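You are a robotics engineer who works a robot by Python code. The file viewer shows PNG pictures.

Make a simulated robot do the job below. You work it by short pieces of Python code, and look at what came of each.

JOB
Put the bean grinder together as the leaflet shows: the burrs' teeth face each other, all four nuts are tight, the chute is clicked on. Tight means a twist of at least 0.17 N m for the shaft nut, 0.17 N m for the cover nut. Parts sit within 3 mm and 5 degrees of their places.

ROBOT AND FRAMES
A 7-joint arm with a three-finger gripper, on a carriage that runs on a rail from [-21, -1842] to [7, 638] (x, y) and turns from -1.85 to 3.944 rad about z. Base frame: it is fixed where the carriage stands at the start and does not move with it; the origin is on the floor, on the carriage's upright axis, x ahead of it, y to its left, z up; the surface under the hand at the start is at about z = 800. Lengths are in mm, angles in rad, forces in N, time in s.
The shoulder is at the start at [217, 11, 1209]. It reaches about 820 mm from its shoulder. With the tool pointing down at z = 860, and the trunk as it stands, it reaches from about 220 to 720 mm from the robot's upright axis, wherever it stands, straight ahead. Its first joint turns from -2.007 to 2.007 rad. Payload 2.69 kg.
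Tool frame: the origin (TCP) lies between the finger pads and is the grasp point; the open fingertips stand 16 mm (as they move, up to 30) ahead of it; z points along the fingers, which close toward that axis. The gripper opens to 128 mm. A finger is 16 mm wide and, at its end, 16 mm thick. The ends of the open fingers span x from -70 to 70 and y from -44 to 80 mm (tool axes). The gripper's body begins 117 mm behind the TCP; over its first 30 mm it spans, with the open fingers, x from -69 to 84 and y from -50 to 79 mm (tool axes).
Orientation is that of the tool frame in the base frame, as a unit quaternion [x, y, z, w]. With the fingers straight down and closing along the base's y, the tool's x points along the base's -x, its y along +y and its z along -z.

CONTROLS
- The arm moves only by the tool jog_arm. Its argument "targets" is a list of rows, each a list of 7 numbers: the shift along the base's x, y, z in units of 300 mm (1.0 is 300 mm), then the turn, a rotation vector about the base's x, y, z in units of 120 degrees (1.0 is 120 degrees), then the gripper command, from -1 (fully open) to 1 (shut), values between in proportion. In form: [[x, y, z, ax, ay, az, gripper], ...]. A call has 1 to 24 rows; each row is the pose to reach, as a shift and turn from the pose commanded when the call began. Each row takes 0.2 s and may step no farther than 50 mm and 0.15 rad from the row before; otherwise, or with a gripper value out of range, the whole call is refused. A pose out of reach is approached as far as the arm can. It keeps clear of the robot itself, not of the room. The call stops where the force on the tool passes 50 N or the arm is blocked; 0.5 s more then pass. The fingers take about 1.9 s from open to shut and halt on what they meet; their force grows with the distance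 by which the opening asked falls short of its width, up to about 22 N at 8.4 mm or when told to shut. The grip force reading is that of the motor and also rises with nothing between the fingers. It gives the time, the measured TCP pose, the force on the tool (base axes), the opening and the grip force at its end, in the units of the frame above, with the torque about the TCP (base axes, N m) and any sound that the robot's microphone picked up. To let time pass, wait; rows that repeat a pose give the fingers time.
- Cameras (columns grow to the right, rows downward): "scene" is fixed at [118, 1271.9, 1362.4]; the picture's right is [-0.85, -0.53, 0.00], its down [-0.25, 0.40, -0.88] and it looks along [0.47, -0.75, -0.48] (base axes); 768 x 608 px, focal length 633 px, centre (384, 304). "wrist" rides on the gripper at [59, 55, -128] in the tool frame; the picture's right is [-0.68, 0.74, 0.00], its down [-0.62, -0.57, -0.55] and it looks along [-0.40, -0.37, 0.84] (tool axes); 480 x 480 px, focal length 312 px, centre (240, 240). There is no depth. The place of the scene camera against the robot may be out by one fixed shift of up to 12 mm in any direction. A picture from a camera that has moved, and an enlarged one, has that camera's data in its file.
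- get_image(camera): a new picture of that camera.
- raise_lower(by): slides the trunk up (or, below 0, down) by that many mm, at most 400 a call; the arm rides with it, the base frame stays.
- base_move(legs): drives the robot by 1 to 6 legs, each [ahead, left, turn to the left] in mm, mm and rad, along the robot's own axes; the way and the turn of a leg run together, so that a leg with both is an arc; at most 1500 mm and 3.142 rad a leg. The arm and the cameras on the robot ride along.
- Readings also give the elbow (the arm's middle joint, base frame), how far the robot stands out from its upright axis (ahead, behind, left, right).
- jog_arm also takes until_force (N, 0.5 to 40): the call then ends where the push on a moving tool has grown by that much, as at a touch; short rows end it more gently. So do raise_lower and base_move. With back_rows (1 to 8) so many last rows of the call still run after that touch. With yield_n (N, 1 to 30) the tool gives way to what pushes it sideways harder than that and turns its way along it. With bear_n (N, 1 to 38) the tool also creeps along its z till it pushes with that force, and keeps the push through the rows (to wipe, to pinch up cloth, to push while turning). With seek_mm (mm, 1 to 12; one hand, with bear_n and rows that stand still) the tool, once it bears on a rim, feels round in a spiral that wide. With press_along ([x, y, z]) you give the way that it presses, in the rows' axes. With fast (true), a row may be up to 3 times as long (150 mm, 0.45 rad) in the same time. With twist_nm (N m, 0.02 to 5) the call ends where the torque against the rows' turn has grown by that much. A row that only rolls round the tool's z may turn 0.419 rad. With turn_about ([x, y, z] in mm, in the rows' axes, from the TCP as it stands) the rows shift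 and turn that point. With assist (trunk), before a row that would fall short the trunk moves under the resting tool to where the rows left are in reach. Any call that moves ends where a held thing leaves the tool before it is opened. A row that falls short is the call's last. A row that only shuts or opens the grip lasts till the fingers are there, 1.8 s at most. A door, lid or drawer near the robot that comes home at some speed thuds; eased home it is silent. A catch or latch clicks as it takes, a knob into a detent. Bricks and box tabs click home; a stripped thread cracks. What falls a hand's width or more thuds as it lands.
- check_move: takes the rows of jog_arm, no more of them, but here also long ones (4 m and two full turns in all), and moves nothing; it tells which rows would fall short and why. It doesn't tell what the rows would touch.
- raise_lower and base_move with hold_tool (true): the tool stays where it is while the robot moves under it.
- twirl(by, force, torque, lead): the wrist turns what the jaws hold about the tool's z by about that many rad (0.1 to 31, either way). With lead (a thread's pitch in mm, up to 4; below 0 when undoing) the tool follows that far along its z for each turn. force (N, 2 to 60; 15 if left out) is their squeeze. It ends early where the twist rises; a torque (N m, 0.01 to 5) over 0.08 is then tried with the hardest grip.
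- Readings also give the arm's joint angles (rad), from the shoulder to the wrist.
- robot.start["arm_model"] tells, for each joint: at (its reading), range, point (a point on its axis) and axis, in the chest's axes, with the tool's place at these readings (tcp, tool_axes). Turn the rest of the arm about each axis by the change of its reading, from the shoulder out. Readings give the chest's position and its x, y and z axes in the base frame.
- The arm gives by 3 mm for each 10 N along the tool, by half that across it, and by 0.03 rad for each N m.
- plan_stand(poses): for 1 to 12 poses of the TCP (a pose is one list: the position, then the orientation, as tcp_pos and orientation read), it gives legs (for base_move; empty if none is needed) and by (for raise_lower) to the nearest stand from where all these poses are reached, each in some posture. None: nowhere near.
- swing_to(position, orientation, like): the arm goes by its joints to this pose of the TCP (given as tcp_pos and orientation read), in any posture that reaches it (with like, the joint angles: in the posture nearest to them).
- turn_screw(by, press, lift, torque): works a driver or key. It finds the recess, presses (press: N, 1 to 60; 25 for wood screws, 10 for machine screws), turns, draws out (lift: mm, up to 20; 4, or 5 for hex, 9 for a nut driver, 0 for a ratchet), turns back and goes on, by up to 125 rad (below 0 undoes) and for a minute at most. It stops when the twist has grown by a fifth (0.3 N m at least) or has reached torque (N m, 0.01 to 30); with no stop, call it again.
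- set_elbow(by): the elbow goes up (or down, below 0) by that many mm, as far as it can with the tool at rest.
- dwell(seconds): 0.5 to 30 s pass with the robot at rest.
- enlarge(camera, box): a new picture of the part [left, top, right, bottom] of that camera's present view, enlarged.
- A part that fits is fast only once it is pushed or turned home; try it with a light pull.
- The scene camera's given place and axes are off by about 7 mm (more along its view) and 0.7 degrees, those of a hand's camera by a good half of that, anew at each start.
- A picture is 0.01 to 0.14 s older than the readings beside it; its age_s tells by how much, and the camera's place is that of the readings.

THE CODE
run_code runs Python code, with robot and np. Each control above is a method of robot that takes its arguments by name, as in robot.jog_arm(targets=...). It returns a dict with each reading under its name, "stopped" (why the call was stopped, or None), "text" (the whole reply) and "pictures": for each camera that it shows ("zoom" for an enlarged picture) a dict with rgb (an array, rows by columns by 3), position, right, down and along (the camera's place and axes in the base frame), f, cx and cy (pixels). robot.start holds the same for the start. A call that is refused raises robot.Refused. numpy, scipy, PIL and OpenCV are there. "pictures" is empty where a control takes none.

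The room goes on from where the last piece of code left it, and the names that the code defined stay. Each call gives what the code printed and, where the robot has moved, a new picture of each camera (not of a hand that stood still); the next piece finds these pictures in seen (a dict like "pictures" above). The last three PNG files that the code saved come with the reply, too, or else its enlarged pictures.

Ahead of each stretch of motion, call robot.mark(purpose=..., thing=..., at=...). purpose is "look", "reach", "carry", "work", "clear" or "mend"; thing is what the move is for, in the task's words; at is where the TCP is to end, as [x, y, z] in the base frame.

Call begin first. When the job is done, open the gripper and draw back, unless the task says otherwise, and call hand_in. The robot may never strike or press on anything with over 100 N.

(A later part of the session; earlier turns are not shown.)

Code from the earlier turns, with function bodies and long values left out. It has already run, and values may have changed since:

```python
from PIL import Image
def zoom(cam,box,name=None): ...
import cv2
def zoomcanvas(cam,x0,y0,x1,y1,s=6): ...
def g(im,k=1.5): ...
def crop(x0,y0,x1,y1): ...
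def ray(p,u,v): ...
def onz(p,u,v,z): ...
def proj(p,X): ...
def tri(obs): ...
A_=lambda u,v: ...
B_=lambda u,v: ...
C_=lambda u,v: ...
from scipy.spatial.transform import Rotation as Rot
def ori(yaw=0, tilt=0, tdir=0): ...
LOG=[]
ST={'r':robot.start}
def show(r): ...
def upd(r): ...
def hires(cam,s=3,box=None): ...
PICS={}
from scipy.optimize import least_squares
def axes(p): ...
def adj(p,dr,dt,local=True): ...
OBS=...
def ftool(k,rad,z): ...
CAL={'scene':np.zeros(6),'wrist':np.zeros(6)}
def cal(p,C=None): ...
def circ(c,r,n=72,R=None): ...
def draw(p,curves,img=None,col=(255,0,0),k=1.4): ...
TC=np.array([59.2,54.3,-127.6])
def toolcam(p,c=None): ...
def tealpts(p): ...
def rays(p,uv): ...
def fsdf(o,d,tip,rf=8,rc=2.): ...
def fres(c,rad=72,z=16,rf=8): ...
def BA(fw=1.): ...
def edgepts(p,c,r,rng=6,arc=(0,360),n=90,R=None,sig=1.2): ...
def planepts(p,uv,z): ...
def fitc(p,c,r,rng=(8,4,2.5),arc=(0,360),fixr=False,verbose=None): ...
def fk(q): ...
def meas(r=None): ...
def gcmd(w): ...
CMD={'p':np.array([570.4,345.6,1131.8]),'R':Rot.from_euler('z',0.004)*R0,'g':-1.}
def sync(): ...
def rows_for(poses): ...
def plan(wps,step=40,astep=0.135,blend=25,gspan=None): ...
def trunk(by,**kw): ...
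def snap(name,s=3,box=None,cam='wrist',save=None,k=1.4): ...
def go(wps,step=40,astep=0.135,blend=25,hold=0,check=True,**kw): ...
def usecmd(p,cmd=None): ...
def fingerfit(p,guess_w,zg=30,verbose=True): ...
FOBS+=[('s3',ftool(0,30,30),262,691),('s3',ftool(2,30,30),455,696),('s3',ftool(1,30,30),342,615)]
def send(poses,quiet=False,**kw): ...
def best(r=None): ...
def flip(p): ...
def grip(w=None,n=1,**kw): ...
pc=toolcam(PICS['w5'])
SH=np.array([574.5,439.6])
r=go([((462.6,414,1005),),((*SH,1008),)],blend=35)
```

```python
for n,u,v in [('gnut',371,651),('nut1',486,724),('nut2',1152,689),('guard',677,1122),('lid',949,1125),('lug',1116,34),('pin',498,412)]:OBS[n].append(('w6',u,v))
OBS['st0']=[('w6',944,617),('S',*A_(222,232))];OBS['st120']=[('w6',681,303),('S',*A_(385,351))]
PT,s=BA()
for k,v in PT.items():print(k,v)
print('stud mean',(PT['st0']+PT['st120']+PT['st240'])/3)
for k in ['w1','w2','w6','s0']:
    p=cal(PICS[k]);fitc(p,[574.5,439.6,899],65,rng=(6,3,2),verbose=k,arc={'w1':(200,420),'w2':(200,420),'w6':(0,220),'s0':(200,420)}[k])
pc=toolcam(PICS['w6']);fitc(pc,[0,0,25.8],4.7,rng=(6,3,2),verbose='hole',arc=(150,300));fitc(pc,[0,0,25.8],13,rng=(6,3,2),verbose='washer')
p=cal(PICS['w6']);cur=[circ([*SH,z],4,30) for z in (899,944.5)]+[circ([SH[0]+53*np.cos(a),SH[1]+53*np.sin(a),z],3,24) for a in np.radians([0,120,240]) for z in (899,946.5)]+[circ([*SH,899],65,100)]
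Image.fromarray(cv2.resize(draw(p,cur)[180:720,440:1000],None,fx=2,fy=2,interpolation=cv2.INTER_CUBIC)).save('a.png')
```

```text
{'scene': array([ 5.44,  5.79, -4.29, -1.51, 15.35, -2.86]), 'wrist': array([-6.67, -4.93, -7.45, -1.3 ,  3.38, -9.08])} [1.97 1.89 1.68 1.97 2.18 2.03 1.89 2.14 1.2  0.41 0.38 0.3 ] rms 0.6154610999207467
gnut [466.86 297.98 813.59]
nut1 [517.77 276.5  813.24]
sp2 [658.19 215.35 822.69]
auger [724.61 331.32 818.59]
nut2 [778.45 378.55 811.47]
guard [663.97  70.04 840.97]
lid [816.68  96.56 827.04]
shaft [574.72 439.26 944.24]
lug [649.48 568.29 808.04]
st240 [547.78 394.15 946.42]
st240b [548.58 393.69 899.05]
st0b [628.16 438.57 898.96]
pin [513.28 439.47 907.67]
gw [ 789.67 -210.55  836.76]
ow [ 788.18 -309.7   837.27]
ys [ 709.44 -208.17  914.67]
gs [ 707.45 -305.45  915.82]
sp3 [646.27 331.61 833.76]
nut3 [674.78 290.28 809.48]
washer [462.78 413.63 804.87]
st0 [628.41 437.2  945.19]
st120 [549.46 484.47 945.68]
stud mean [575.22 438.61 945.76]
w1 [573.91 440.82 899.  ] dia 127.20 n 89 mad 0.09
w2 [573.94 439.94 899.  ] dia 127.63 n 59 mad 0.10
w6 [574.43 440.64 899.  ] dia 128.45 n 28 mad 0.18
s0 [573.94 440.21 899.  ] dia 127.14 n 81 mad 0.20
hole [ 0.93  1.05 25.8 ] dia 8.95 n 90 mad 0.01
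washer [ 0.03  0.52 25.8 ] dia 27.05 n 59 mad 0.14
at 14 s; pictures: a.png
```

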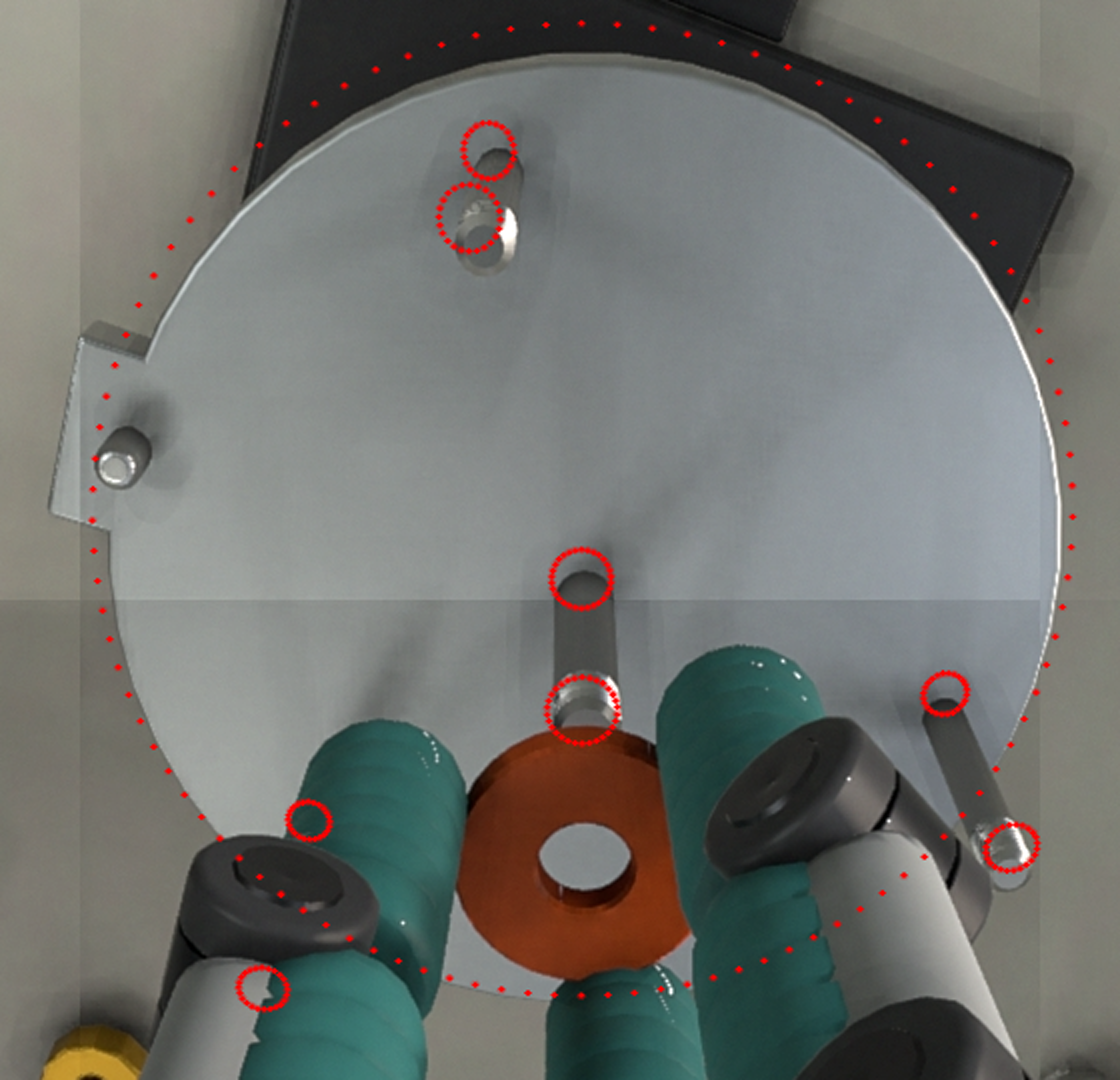

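```python
POSE={}
def BA(fw=1.,verb=True):
    names=list(OBS);X0=np.array([tri([(cal(PICS[k]),u,v) for k,u,v in OBS[n]])[0] for n in names])
    wk=sorted({k for n in names for k,_,_ in OBS[n] if PICS[k]['cam']=='wrist' and k!='z2'})
    cache={}
    def toolpose(k,d):
        p=PICS[k];return p['tcp']+d[3:],Rot.from_rotvec(d[:3]/1000)*Rot.from_quat(p['quat'])
    def res(x):
        C={'scene':x[:6],'wrist':x[6:12]};D=x[12:12+6*len(wk)].reshape(-1,6);X=x[12+6*len(wk):].reshape(-1,3)
        P={}
        out=[x[:3]/10,x[3:6]/9,x[6:9]/6,x[9:12]/5,(D/[2,2,3,1.2,1.2,.7]).ravel()]
        for n,Xi in zip(names,X):
            for k,u,v in OBS[n]:
                if k not in P:
                    kk='w0' if k=='z2' else k
                    if kk in wk:
                        key=(k,tuple(x[6:12]),tuple(D[wk.index(kk)]))
                        if key not in cache: cache[key]=camat(PICS[k],*toolpose(kk,D[wk.index(kk)]),C['wrist'])
                    else:
                        key=(k,tuple(x[:6]))
                        if key not in cache: cache[key]=cal(PICS[k],C)
                    P[k]=cache[key]
                p=P[k];sc=np.linalg.norm(Xi-p['position'])/p['f']
                out.append((proj(p,Xi)-[u,v])*sc/0.3)
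        key=tuple(x[6:12])
        if key not in cache: cache[key]=fres(x[6:12],71.8,16,7.7)/0.8*fw
        out.append(cache[key])
        for k,t,u,v in FOBS:
            p=cal(PICS[k],C);kk={'sf0':'w0','sf1':'w1'}.get(k,'w'+k[1:]);tp,tR=toolpose(kk,D[wk.index(kk)])
            Xi=tp+tR.apply(t);sc=np.linalg.norm(Xi-p['position'])/p['f']
            out.append((proj(p,Xi)-[u,v])*sc/.4)
        return np.concatenate(out)
    s=least_squares(res,np.r_[CAL['scene'],CAL['wrist'],np.zeros(6*len(wk)),X0.ravel()],loss='soft_l1',max_nfev=25)
    CAL['scene']=s.x[:6];CAL['wrist']=s.x[6:12]
    sd=np.sqrt(np.diag(np.linalg.inv(s.jac.T@s.jac)))
    print(CAL,sd[:12],'rms',np.sqrt(np.mean(s.fun**2)))
    D=s.x[12:12+6*len(wk)].reshape(-1,6)
    for k,d in zip(wk,D):POSE[k]=toolpose(k,d);print(k,d,POSE[k][0])
    return dict(zip(names,s.x[12+6*len(wk):].reshape(-1,3))),s
def camat(p,P,R,c=None):
    q=toolcam(p,c);q['position']=P+R.apply(q['position']);q['right'],q['down'],q['along']=R.apply(np.array([q['right'],q['down'],q['along']]));return q
FOBS+=[('s6',np.array([0,0,25.4]),328,213)]
OBS['st120b']=[('w6',689,264),('S',*A_(381,513))];OBS['st0b'].append(('w6',911,538))
OBS['screw']=[('w6',810,147),('S',*A_(233,834))]
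PT,s=BA()
for k,v in PT.items():print(k,v)
print('stud mean',(PT['st0']+PT['st120']+PT['st240'])/3,(PT['st0b']+PT['st120b']+PT['st240b'])/3)
print(s.fun[-18:]*.4)
for k in ['w3','w6']:print(k,PICS[k]['r']['tcp_pos'],PICS[k]['given'][0],POSE[k][0]+POSE[k][1].apply(TC))
```

```text
{'scene': array([ 5.9 ,  5.03, -1.98, -0.97, 14.95, -1.33]), 'wrist': array([-8.18, -2.71, -5.67, -1.68,  3.12, -9.05])} [2.27 2.18 2.01 2.33 2.35 2.39 2.2  2.39 1.42 0.46 0.42 0.28] rms 0.6069061689875459
w0 [ 0.77 -0.41  0.01 -0.72 -0.21 -0.57] [ 565.68   -7.31 1132.83]
w1 [-1.69 -0.22 -0.2   0.23 -1.26  0.07] [ 570.63  344.34 1131.87]
w2 [-1.03  0.65  0.18  0.15 -0.02  1.38] [ 570.55  345.58 1033.18]
w3 [ 0.05 -1.92  0.98  0.58  0.14  0.17] [463.58 414.14 875.17]
w6 [ 0.59  3.4   0.96 -0.24  1.29 -0.46] [ 574.26  440.89 1007.54]
gnut [467.32 298.38 814.08]
nut1 [518.17 276.91 813.83]
sp2 [658.19 216.09 823.99]
auger [724.72 331.65 819.74]
nut2 [778.43 378.88 812.81]
guard [664.11  70.57 841.74]
lid [816.88  97.06 828.24]
shaft [574.69 439.42 944.96]
lug [649.66 568.31 809.28]
st240 [547.79 394.4  947.02]
st240b [548.67 393.92 899.74]
st0b [627.91 438.46 899.87]
pin [513.45 439.66 908.05]
gw [ 790.49 -211.43  836.78]
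ow [ 789.19 -311.32  836.92]
ys [ 710.01 -209.36  914.4 ]
gs [ 708.35 -307.8   915.16]
sp3 [646.51 331.91 834.55]
nut3 [675.15 290.56 810.11]
washer [463.29 413.98 805.57]
st0 [628.24 437.74 946.19]
st120 [549.58 484.81 946.45]
st120b [549.18 485.47 899.78]
screw [575.84 515.45 806.89]
stud mean [575.2  438.98 946.56] [575.25 439.28 899.8 ]
[-0.09 -0.04  0.08  0.26 -0.32 -0.29 -0.37 -0.03  0.02  0.16  0.13  0.02 -0.38 -0.31 -0.1   0.1   0.3  -0.28]
w3 [462.4, 416.0, 875.9] [ 438.2  492.3 1002.3] [ 439.14  490.74 1002.72]
w6 [573.0, 442.3, 1007.6] [ 549.   520.2 1135.8] [ 550.5   517.42 1135.27]
at 14 s; pictures: none, as the robot has not moved
```

```python
r=go([((575.1,438.0,979),)],step=20)
usecmd(snap('w7',3));p=usecmd(snap('w7z',6,(200,150,290,240),save='a.png'));usecmd(snap('s7',6,(380,215,460,291),'scene',save='b.png'));
Image.fromarray(g(PICS['w7']['rgb'])[100:900,300:1100]).save('c.png')
```

```text
t 14.9 tcp [575.5, 439.2, 978.8] q [0.257, 0.967, 0.0, 0.0] F [0.0, 0.8, -0.1] T [-0.02, 0.01, 0.01] w 24.5 gf 21.6 stop None
    joint angles: [-0.298, 0.197, 0.454, 1.77, -0.29, 1.075, 0.34] | joints allow a turn about the tool's z of: [2.793, -3.491] | best [575.75 436.76 978.77] cmd [575.1 438.  979. ]
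at 15 s; pictures: scene, wrist, a.png, b.png, c.png
```

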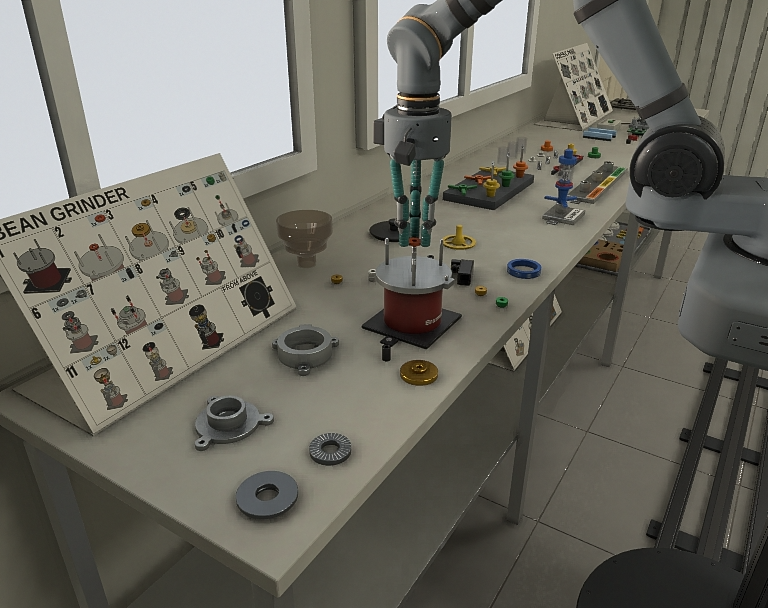

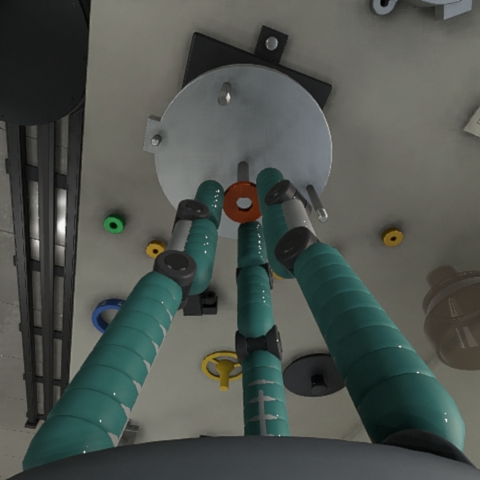

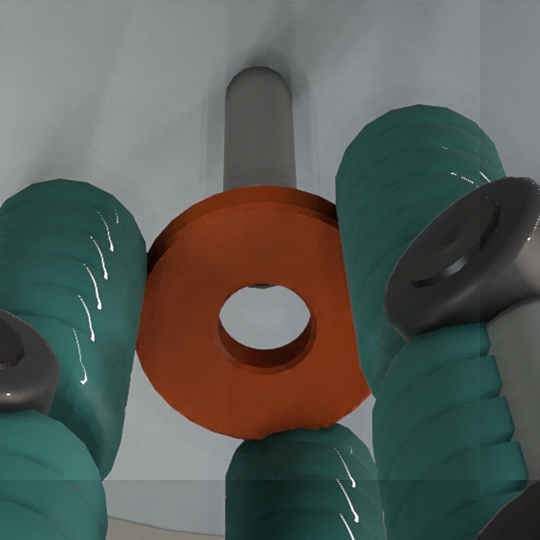

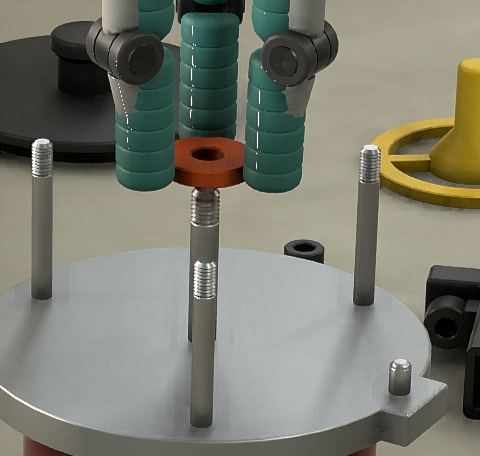

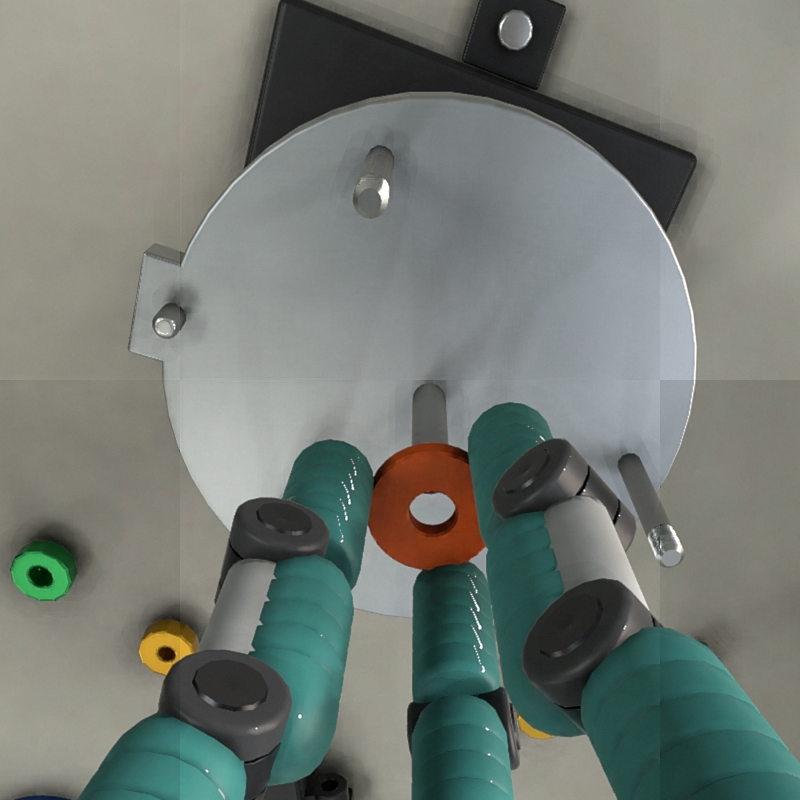

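```python
pc=toolcam(PICS['w7z'])
print('base pts',planepts(pc,np.array([[257,66.],[225,98],[291,95],[258,97.5]]),79))
print('tip far edge',planepts(pc,np.array([[262,289.]]),34))
fitc(pc,[0,0,79],4,rng=(10,5,3),arc=(-30,110),verbose='shaft base',fixr=True)
fitc(pc,[0,0,25.3],13,rng=(6,3,2),arc=(200,290),verbose='washer top',fixr=True)
fitc(pc,[0,0,29.3],13,rng=(6,3,2),arc=(10,60),verbose='washer bottom',fixr=True)
fitc(pc,[0,0,29],4.5,rng=(6,3,2),arc=(170,280),verbose='hole bottom',fixr=True)
fitc(pc,[0,0,25.6],4.5,rng=(6,3,2),arc=(-20,100),verbose='hole top',fixr=True)
def localize(k,obs,verbose=True):
    p=PICS[k];P0,R0_=p['tcp'],Rot.from_quat(p['quat'])
    def f(d):
        c=camat(p,P0+d[3:],Rot.from_rotvec(d[:3]/1000)*R0_)
        return np.concatenate([(proj(c,PT[n])-[u,v])*np.linalg.norm(PT[n]-c['position'])/c['f']/.3 for n,u,v in obs]+[d/[2,2,3,1.5,1.5,.7]])
    s=least_squares(f,np.zeros(6),loss='soft_l1');d=s.x
    POSE[k]=(P0+d[3:],Rot.from_rotvec(d[:3]/1000)*R0_)
    if verbose:print(k,d,'tip',POSE[k][0]+POSE[k][1].apply([0,0,30]),s.fun[:-6]*.3)
    return d
o=[('gnut',340,676),('nut1',467,754),('pin',466,427),('st120',668,302),('st0',970,654),('screw',816,129),('st0b',928,563),('st120b',680,258)]
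localize('w7',o)
for n,u,v in o:OBS[n].append(('w7',u,v))
```

```text
base pts [[ 5.23  4.22 79.  ]
 [ 4.89 -1.26 79.  ]
 [-0.15  4.84 79.  ]
 [ 2.28  1.71 79.  ]]
tip far edge [[-0.39 -0.36 34.  ]]
shaft base [ 1.83  1.14 79.  ] dia 8.00 n 56 mad 0.08
washer top [-0.16  0.14 25.3 ] dia 26.00 n 77 mad 0.06
washer bottom [-0.51 -0.12 29.3 ] dia 26.00 n 90 mad 0.02
hole bottom [-0.35  0.01 29.  ] dia 9.00 n 90 mad 0.02
hole top [-0.41 -0.09 25.6 ] dia 9.00 n 80 mad 0.05
w7 [ 0.19  0.25  0.2   1.14 -1.62  0.12] tip [576.23 436.38 949.12] [ 0.35  0.01 -0.18 -0.23 -0.27 -0.03  0.25 -0.03  0.08  0.86 -0.4   0.19  0.49 -0.08 -0.11 -0.1 ]
at 15 s; pictures: none, as the robot has not moved
```

```python
for k in ['w2','w3','w4','w5','w6','w7']:
    r=PICS[k]['r'];p,R=fk(r['joint angles'])
    print(k,'cmd',PICS[k]['cmd'][0],'fk',p+[3.9,349.8,1130],'read',r['tcp_pos'],'chest',r['chest position'],'vis',POSE.get(k,[None])[0],R[:,2]*1000,r['chest axes'][0],r['joint angles'][:2])
print(np.mean([l['chest position'] for l in LOG[1:]],0),np.std([l['chest position'] for l in LOG[1:]],0))
```

```text
w2 cmd [ 570.4  345.6 1031.8] fk [ 570.58  340.72 1033.63] read [571.0, 345.8, 1032.3] chest [3.8, 351.5, 1129.9] vis [ 570.55  345.58 1033.18] [    2.09    -0.67 -1000.  ] [1.0, 0.0063, 0.0002] [-0.073, 0.131]
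w3 cmd [463. 414. 875.] fk [463.29 412.07 875.18] read [462.4, 416.0, 875.9] chest [3.9, 351.6, 1129.8] vis [463.58 414.14 875.17] [    2.36    -0.14 -1000.  ] [1.0, 0.0063, 0.0001] [-0.372, 0.351]
w4 cmd [464.1 414.2 830.1] fk [464.27 409.48 830.4 ] read [464.1, 414.2, 830.1] chest [3.9, 351.6, 1129.8] vis None [    0.72    -0.08 -1000.  ] [1.0, 0.0063, 0.0] [-0.38, 0.374]
w5 cmd [462.6 414.  830.1] fk [463.61 410.22 830.29] read [462.9, 414.8, 830.7] chest [3.9, 351.7, 1129.8] vis None [    0.46    -0.29 -1000.  ] [1.0, 0.0063, 0.0] [-0.382, 0.374]
w6 cmd [ 574.5  439.6 1008. ] fk [ 573.96  437.61 1008.19] read [573.0, 442.3, 1007.6] chest [4.0, 351.7, 1129.8] vis [ 574.26  440.89 1007.54] [   -0.3     -0.68 -1000.  ] [1.0, 0.0063, 0.0] [-0.298, 0.182]
w7 cmd [575.1 438.  979. ] fk [575.8  432.42 978.94] read [575.5, 439.2, 978.8] chest [4.1, 351.7, 1129.8] vis [576.24 436.38 979.12] [   -1.07    -0.41 -1000.  ] [1.0, 0.0063, -0.0001] [-0.298, 0.197]
[   3.93  351.64 1129.81] [0.09 0.07 0.03]
at 15 s; pictures: none, as the robot has not moved
```

```python
BIAS=np.array([0.9,-2.1,0])
def fkb(r=None):
    r=r or ST['r'];p,R=fk(r['joint angles']);C=np.array(r['chest axes'],float).T
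    return C@p+r['chest position'],Rot.from_matrix(C@R)
def best(r=None):
    r=r or ST['r'];return (np.array(r['tcp_pos'])+fkb(r)[0])/2+BIAS
SH=np.array([575.0,439.2])
def line(p1,step,g=None,R=None):
    p1=np.array(p1,float);n=max(1,int(np.ceil(np.linalg.norm(p1-CMD['p'])/step)))
    return [(CMD['p']+(p1-CMD['p'])*(i+1)/n,R or CMD['R'],CMD['g'] if g is None else g) for i in range(n)]
r=send(line(CMD['p']+[-0.9,2.0,-1.5],5))
```

```text
t 15.6 tcp [574.4, 440.4, 978.0] q [0.257, 0.967, 0.0, 0.001] F [0.7, -1.3, -0.5] T [-0.01, 0.0, 0.02] w 24.5 gf 22.0 stop None
    joint angles: [-0.304, 0.197, 0.452, 1.778, -0.288, 1.065, 0.347] | joints allow a turn about the tool's z of: [2.793, -3.491] | best [575.28 438.39 977.91] cmd [574.2 440.  977.5]
at 16 s; pictures: scene, wrist
```

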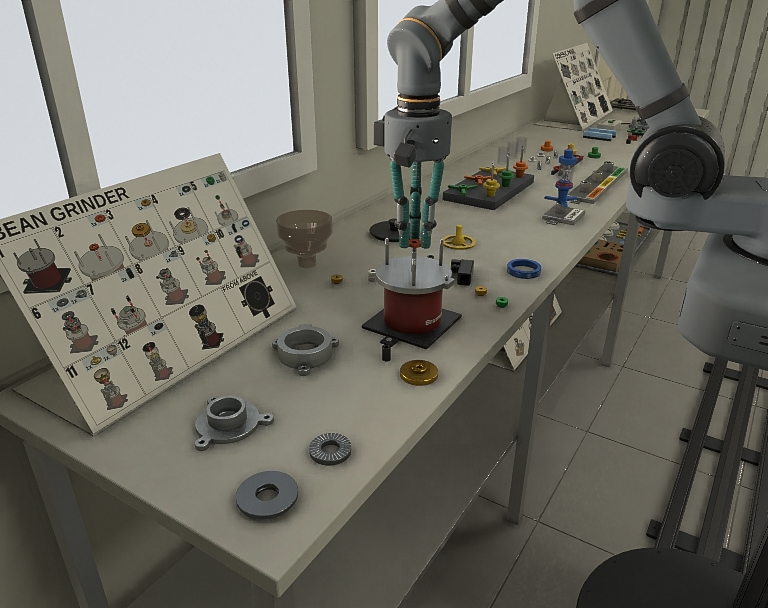

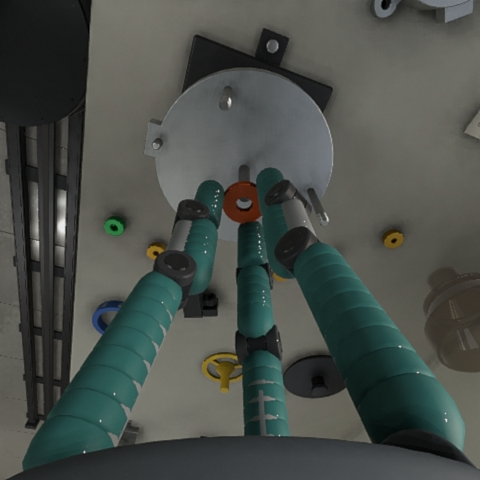

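```python
r=send(line([574.2,440.4,927],4),until_force=5)
usecmd(snap('s8',6,(370,215,470,300),'scene',save='b.png'));
```

```text
t 17.0 tcp [574.3, 440.5, 965.3] q [0.257, 0.967, 0.0, 0.0] F [0.1, -0.5, 0.1] T [-0.02, -0.01, -0.01] w 24.5 gf 21.9 stop stopped in row 5: the force on the tool changed by as much as was asked; the commanded pose now lies on the row's line, as far along as the tool got
    joint angles: [-0.307, 0.202, 0.473, 1.799, -0.272, 1.016, 0.361] | joints allow a turn about the tool's z of: [2.793, -3.491] | best [574.96 438.4  965.67] cmd [574.2  440.09 965.68]
at 17 s; pictures: scene, wrist, b.png
```

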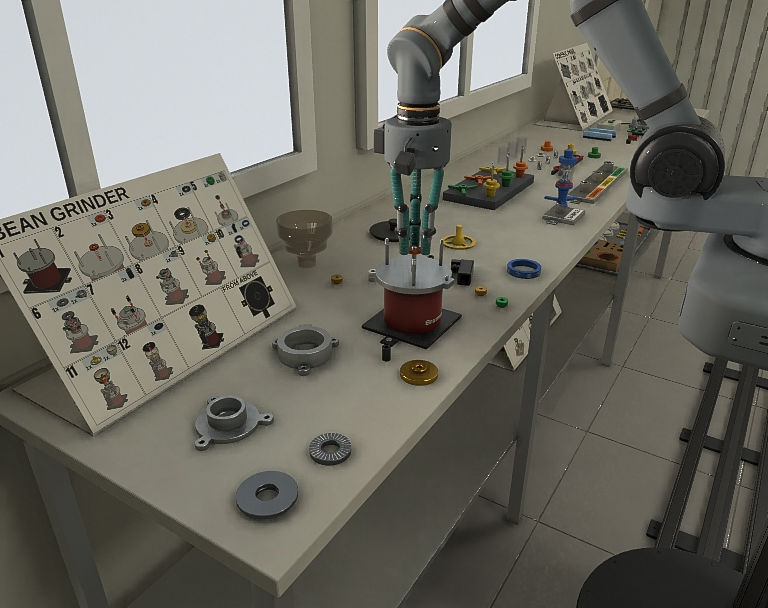

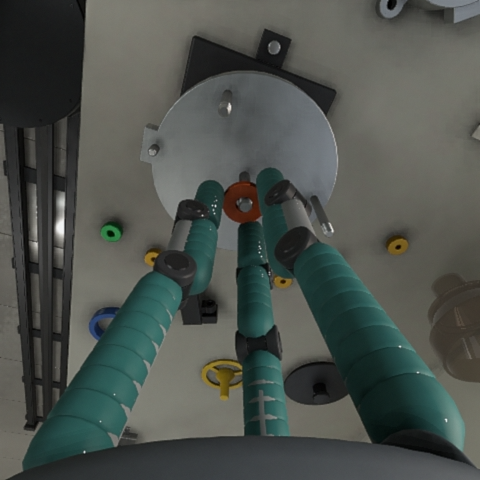

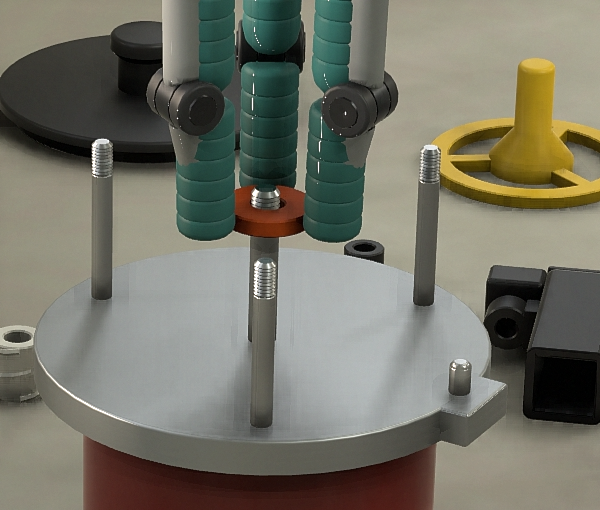

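```python
r=send(line([574.2,440.8,965],4)+[(np.array([574.2,440.8,z]),CMD['R'],1.) for z in np.arange(961,924,-4.)],until_force=7)
usecmd(snap('s8',6,(370,215,470,300),'scene',save='b.png'));
```

```text
t 18.2 tcp [574.6, 440.3, 965.3] q [0.257, 0.967, 0.001, 0.0] F [-0.4, 1.5, 1.1] T [0.04, 0.02, 0.0] w 24.5 gf 22.2 stop stopped in row 3: the force on the tool changed by as much as was asked; the commanded pose now lies on the row's line, as far along as the tool got
    joint angles: [-0.305, 0.202, 0.473, 1.798, -0.269, 1.016, 0.358] | joints allow a turn about the tool's z of: [2.793, -3.491] | best [575.36 438.25 965.77] cmd [574.2  440.07 965.92]
at 18 s; pictures: scene, wrist, b.png
```

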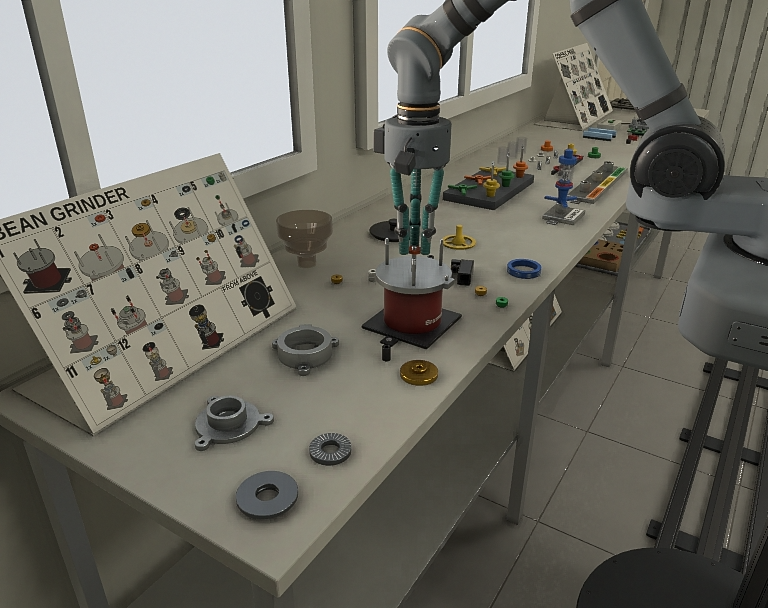

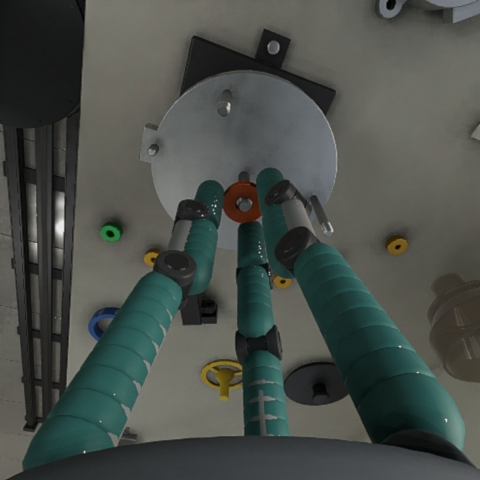

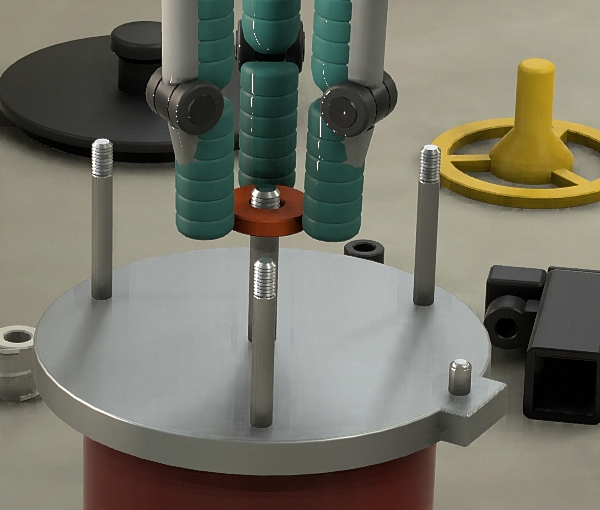

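```python
p=usecmd(snap('w8z',6,(204,160,284,240)));im=cv2.resize(g(p['rgb'],1.6),None,fx=2,fy=2,interpolation=cv2.INTER_CUBIC);Image.fromarray(im).save('a.png')
pc=toolcam(p)
fitc(pc,[0,0,65.6],4,rng=(10,5,3),arc=(-30,110),verbose='shaft base',fixr=True)
fitc(pc,[0,0,20.6],2.7,rng=(10,5,3),verbose='shaft top')
fitc(pc,[0,0,25.3],13,rng=(6,3,2),arc=(200,290),verbose='washer top',fixr=True)
print(LOG[-1]['text'])
```

```text
shaft base [-0.    0.53 65.6 ] dia 8.00 n 88 mad 0.03
shaft top [-0.04  0.72 20.6 ] dia 5.93 n 83 mad 0.02
washer top [-0.23  0.15 25.3 ] dia 26.00 n 79 mad 0.04
clock: 18.2
tcp_pos: [574.6, 440.3, 965.3]
orientation: [0.257, 0.967, 0.001, 0.0]
wrist_force: [-0.4, 1.5, 1.1]
wrist_torque: [0.04, 0.02, 0.0]
grip_width: 24.5
grip_force: 22.2
joint angles: [-0.305, 0.202, 0.473, 1.798, -0.269, 1.016, 0.358]
elbow: [376.0, 417.8, 1369.6]
joints allow a turn about the tool's z of: [2.793, -3.491]
trunk travel left (down, up): [-747.0, 243.0]
robot x, y, heading: [4.2, 352.2, 0.011]
stands out: [642.0, 218.0, 499.0, 2405.0]
chest position: [3.8, 351.8, 1129.8]
chest axes: [[1.0, 0.0064, 0.0002], [-0.0064, 1.0, -0.0001], [-0.0002, 0.0001, 1.0]]
stopped in row 3: the force on the tool changed by as much as was asked; the commanded pose now lies on the row's line, as far along as the tool got
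at 18 s; pictures: a.png
```

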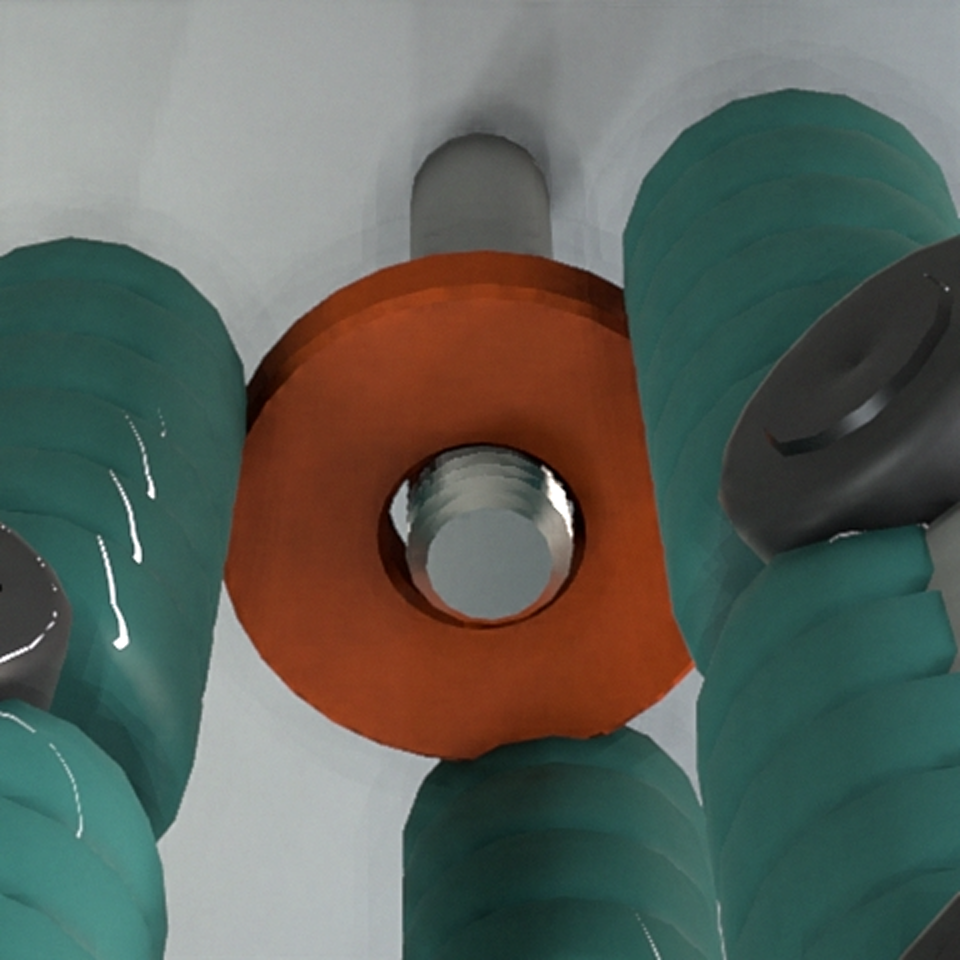

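```python
r=send(line(CMD['p']+[-0.1,0.8,0.3],4))
r=send(line([*CMD['p'][:2],925],4),until_force=7)
usecmd(snap('s8',6,(370,215,470,300),'scene',save='b.png'));
```

```text
t 18.5 tcp [574.6, 440.3, 965.3] q [0.257, 0.967, 0.001, 0.0] F [-0.4, -0.8, 2.9] T [0.0, -0.04, -0.01] w 24.5 gf 21.7 stop None
    joint angles: [-0.305, 0.202, 0.475, 1.798, -0.271, 1.016, 0.36] | joints allow a turn about the tool's z of: [2.793, -3.491] | best [575.18 437.99 965.48] cmd [574.1  440.87 966.22]
t 19.6 tcp [574.8, 440.5, 965.2] q [0.258, 0.966, 0.001, 0.002] F [0.0, 0.4, 2.8] T [0.05, -0.03, 0.01] w 24.5 gf 21.7 stop stopped in row 3: the force on the tool changed by as much as was asked; the commanded pose now lies on the row's line, as far along as the tool got
    joint angles: [-0.307, 0.202, 0.473, 1.799, -0.269, 1.011, 0.361] | joints allow a turn about the tool's z of: [2.793, -3.491] | best [575.68 438.67 965.65] cmd [574.1  440.87 965.65]
at 20 s; pictures: scene, wrist, b.png
```

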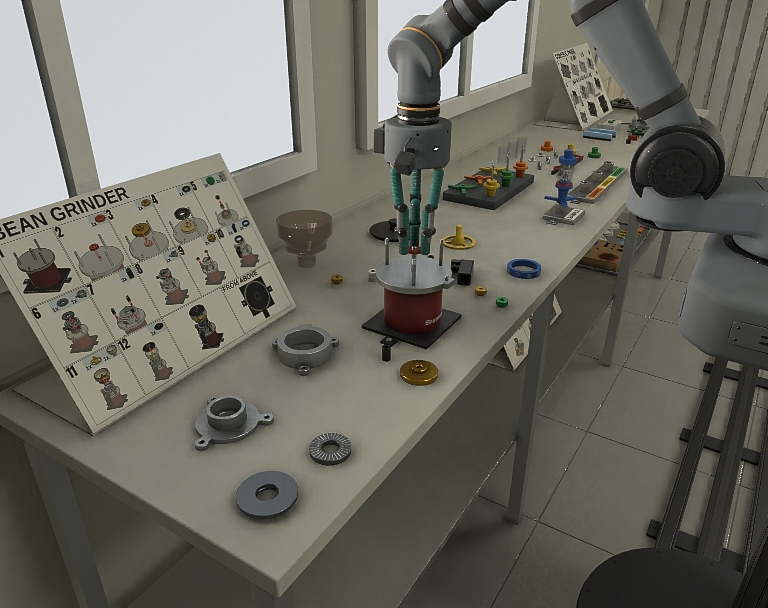

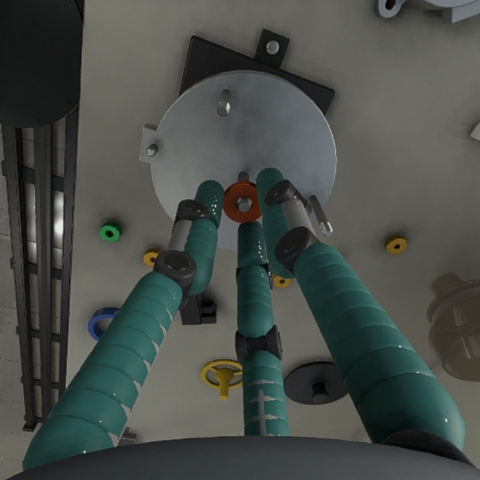

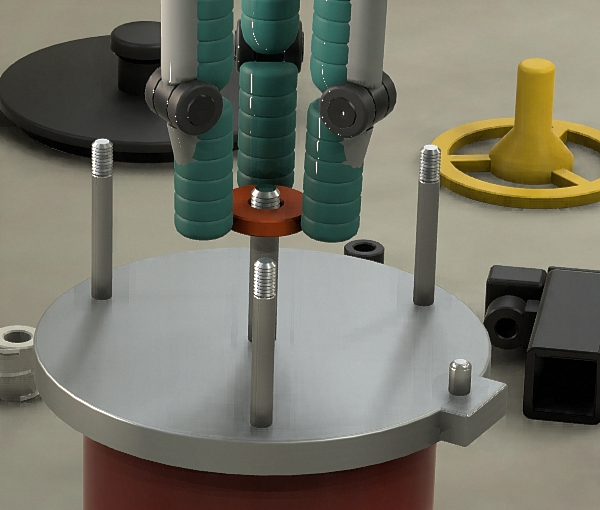

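```python
robot.mark(purpose='work',thing='washer',at=[575,439,930])
r=send([(CMD['p'],CMD['R'],1.)]*2,bear_n=6,seek_mm=2)
usecmd(snap('s8',6,(370,215,470,300),'scene',save='b.png'));
```

```text
t 26.4 tcp [576.0, 441.0, 930.3] q [0.258, 0.966, -0.007, -0.006] F [-1.3, -1.0, 3.3] T [0.01, -0.01, -0.02] w 24.5 gf 21.9 stop stopped in row 2: it sank and bears again, or is held from two sides; the commanded pose is now the measured one
    mean force: [0.04, -0.12, 2.25] | joint angles: [-0.319, 0.208, 0.562, 1.817, -0.253, 0.908, 0.408] | joints allow a turn about the tool's z of: [2.793, -3.491] | the tool went since the first touch: [0.7, 1.2, -35.9] | best [576.31 439.4  930.21] cmd [576.31 439.4  930.21]
at 26 s; pictures: scene, wrist, b.png
```

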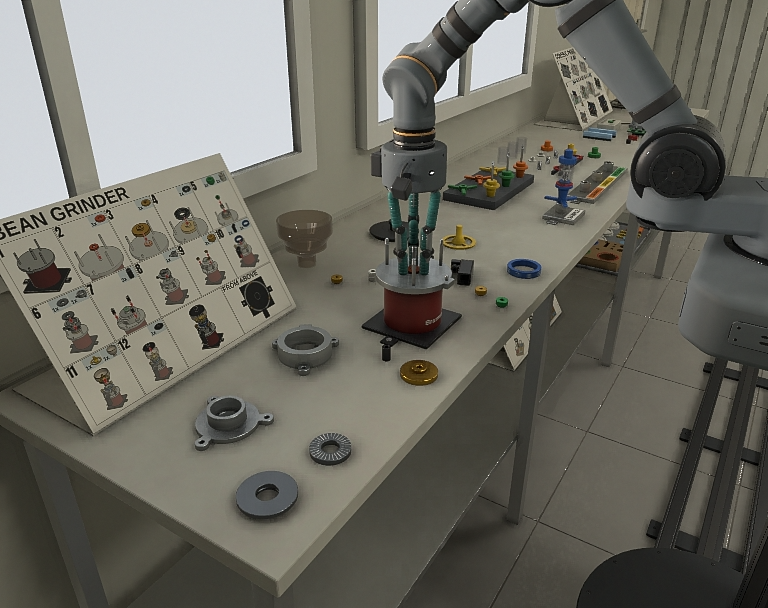

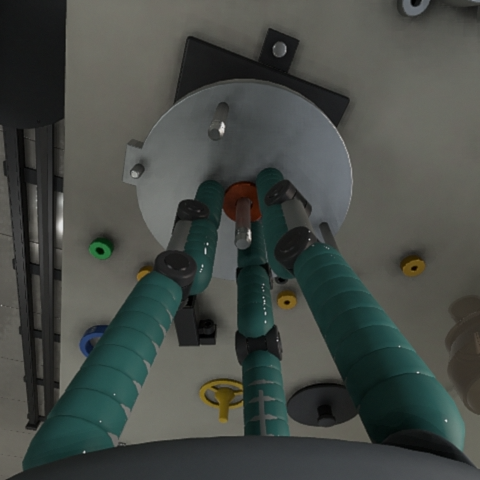

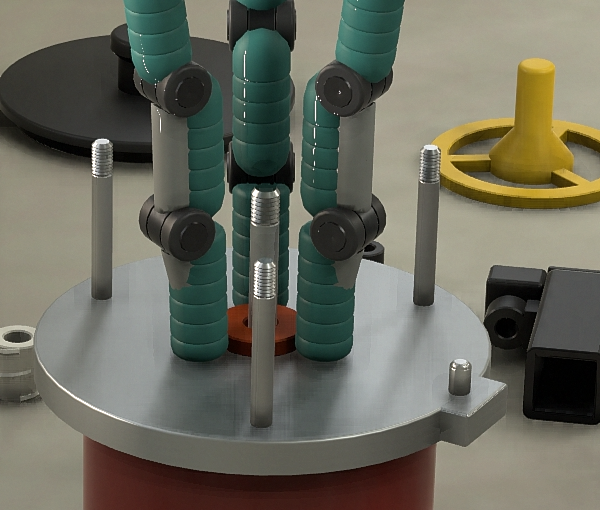

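```python
PT,s=BA()
s0=cal(PICS['s0']);Sc=cal(PICS['S'])
def onaxis(p,uv,c):
    # z where the ray passes nearest the vertical through c
    d=ray(p,*uv);t=((np.array(c[:2])-p['position'][:2])@d[:2])/(d[:2]@d[:2]);X=p['position']+t*d;return X
def cyl(name,left,right,top_front,bot_front,f,z0=800):
    # left/right: silhouette points of the top rim; top_front/bot_front: nearest points of the top and bottom rims
    B=onz(Sc,*f(*bot_front),z0);T=onaxis(Sc,f(*top_front),B);z=T[2]
    L=onz(Sc,*f(*left),z);Rr=onz(Sc,*f(*right),z);c,r=fitc(s0,(L+Rr)/2,np.linalg.norm(L-Rr)/2,rng=(6,3,2))
    print(name,'top z %.1f'%z,'centre',c[:2],'dia %.1f'%(2*r));return c,r
cyl('washer',(716,794),(810,791),(763,814),(763,826),A_)
cyl('carrier',(302,1025),(528,1020),(415,1087),(415,1113),A_)
cyl('lburr',(776,824),(1027,815),(895,903),(897,933),B_)
cyl('uburr',(336,1118),(707,1075),(490,1232),(495,1255),B_,803)
cyl('chamber',(583,186),(909,174),(740,264),(742,351),B_)
cyl('cover',(91,680),(476,615),(260,778),(266,805),B_)
cyl('ring',(944,394),(1150,394),(1047,437),(1045,472),A_)
cyl('spacer',(192,882),(245,880),(218,896),(218,968),A_)
cyl('gnut',(874,600),(950,600),(912,617),(911,638),A_,803)
cyl('auger',(650,460),(706,456),(677,471),(676,521),C_)
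for k in ['sp2','sp3','nut1','nut2','nut3','gnut','auger','guard','lid','shaft','st0','st120','st240','pin','lug']:print(k,PT[k])
```

```text
{'scene': array([ 5.82,  4.91, -2.1 , -0.84, 15.12, -1.79]), 'wrist': array([-8.01, -2.68, -5.8 , -1.68,  3.16, -9.07])} [2.21 2.13 1.93 2.28 2.27 2.35 2.11 2.32 1.41 0.45 0.41 0.28] rms 0.620781372504461
w0 [ 0.87 -0.44  0.11 -0.8  -0.08 -0.63] [ 565.6    -7.18 1132.77]
w1 [-1.7  -0.23 -0.17  0.08 -0.99  0.06] [ 570.48  344.61 1131.86]
w2 [-1.02  0.69  0.23 -0.01  0.25  1.37] [ 570.39  345.85 1033.17]
w3 [-0.08 -1.82  0.97  0.36  0.45  0.12] [463.36 414.45 875.12]
w6 [ 0.35  3.18  1.   -0.47  1.65 -0.56] [ 574.03  441.25 1007.44]
w7 [ 0.22  0.1   0.31  0.93 -1.29  0.14] [576.03 436.71 979.14]
washer top z 803.9 centre [463.99 412.08] dia 25.9
carrier top z 807.8 centre [488.36 570.61] dia 57.8
lburr top z 808.2 centre [500.32 782.57] dia 53.6
uburr top z 809.0 centre [515.43 886.19] dia 70.7
chamber top z 826.4 centre [671.11 616.58] dia 85.7
cover top z 807.6 centre [651.74 810.18] dia 84.3
ring top z 812.8 centre [486.4  133.38] dia 68.0
spacer top z 822.3 centre [553.27 559.92] dia 14.0
gnut top z 810.2 centre [468.99 292.37] dia 22.4
auger top z 818.1 centre [726.11 329.22] dia 18.0
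sp2 [658.05 216.35 823.88]
sp3 [646.33 332.21 834.51]
nut1 [518.03 277.12 813.72]
nut2 [778.28 379.21 812.7 ]
nut3 [674.98 290.86 810.06]
gnut [467.08 298.68 814.08]
auger [724.56 331.95 819.64]
guard [664.    70.78 841.62]
lid [816.8   97.32 828.11]
shaft [574.52 439.71 944.89]
st0 [627.74 438.56 946.36]
st120 [549.28 485.13 946.43]
st240 [547.61 394.67 946.95]
pin [513.29 439.95 907.93]
lug [649.45 568.66 809.2 ]
at 26 s; pictures: none, as the robot has not moved
```

```python
robot.mark(purpose='clear',thing='washer',at=[575,439,995])
r=send([(CMD['p']+[0,0,1],CMD['R'],gcmd(36))]*3,quiet=True)
r=go([((575.5,439.5,992),ori(-30),gcmd(40))],quiet=True)
robot.mark(purpose='reach',thing='burr carrier',at=[487.5,572.5,831])
r=go([((540,500,996),None,gcmd(55)),((487.5,572.5,960),None,gcmd(74)),((487.5,572.5,856),)],blend=30)
def snapb(name,s=3,box=None,cam='wrist',save=None,k=1.4):
    p=snap(name,s,box,cam,save,k);R=Rot.concatenate([meas()[1],fkb()[1]]).mean();return usecmd(p,(best(),R))
p=snapb('w9',3,save='a.png');pc=cal(p)
c,rr=fitc(pc,[487.5,572.5,808],29,rng=(20,8,3),verbose='carrier')
fitc(pc,[*c[:2],814],11,rng=(8,4,3),verbose='hub');fitc(pc,[*c[:2],814],4.6,rng=(8,4,3),verbose='hole')
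```

```text
t 30.1 tcp [484.0, 576.9, 858.0] q [0.258, 0.966, -0.001, 0.001] F [0.0, 0.8, -0.2] T [0.0, -0.01, -0.03] w 73.6 gf 0.1 stop None
    joint angles: [-0.606, 0.18, 0.635, 2.114, -0.122, 0.456, 0.843] | joints allow a turn about the tool's z of: [2.443, -4.014] | best [484.43 574.12 858.22] cmd [487.5 572.5 856. ]
carrier [488.32 572.87 808.  ] dia 57.67 n 89 mad 0.07
hub [488.26 573.05 814.  ] dia 22.30 n 90 mad 0.09
hole [488.26 572.84 814.  ] dia 9.28 n 86 mad 0.10
at 30 s; pictures: scene, wrist, a.png
```

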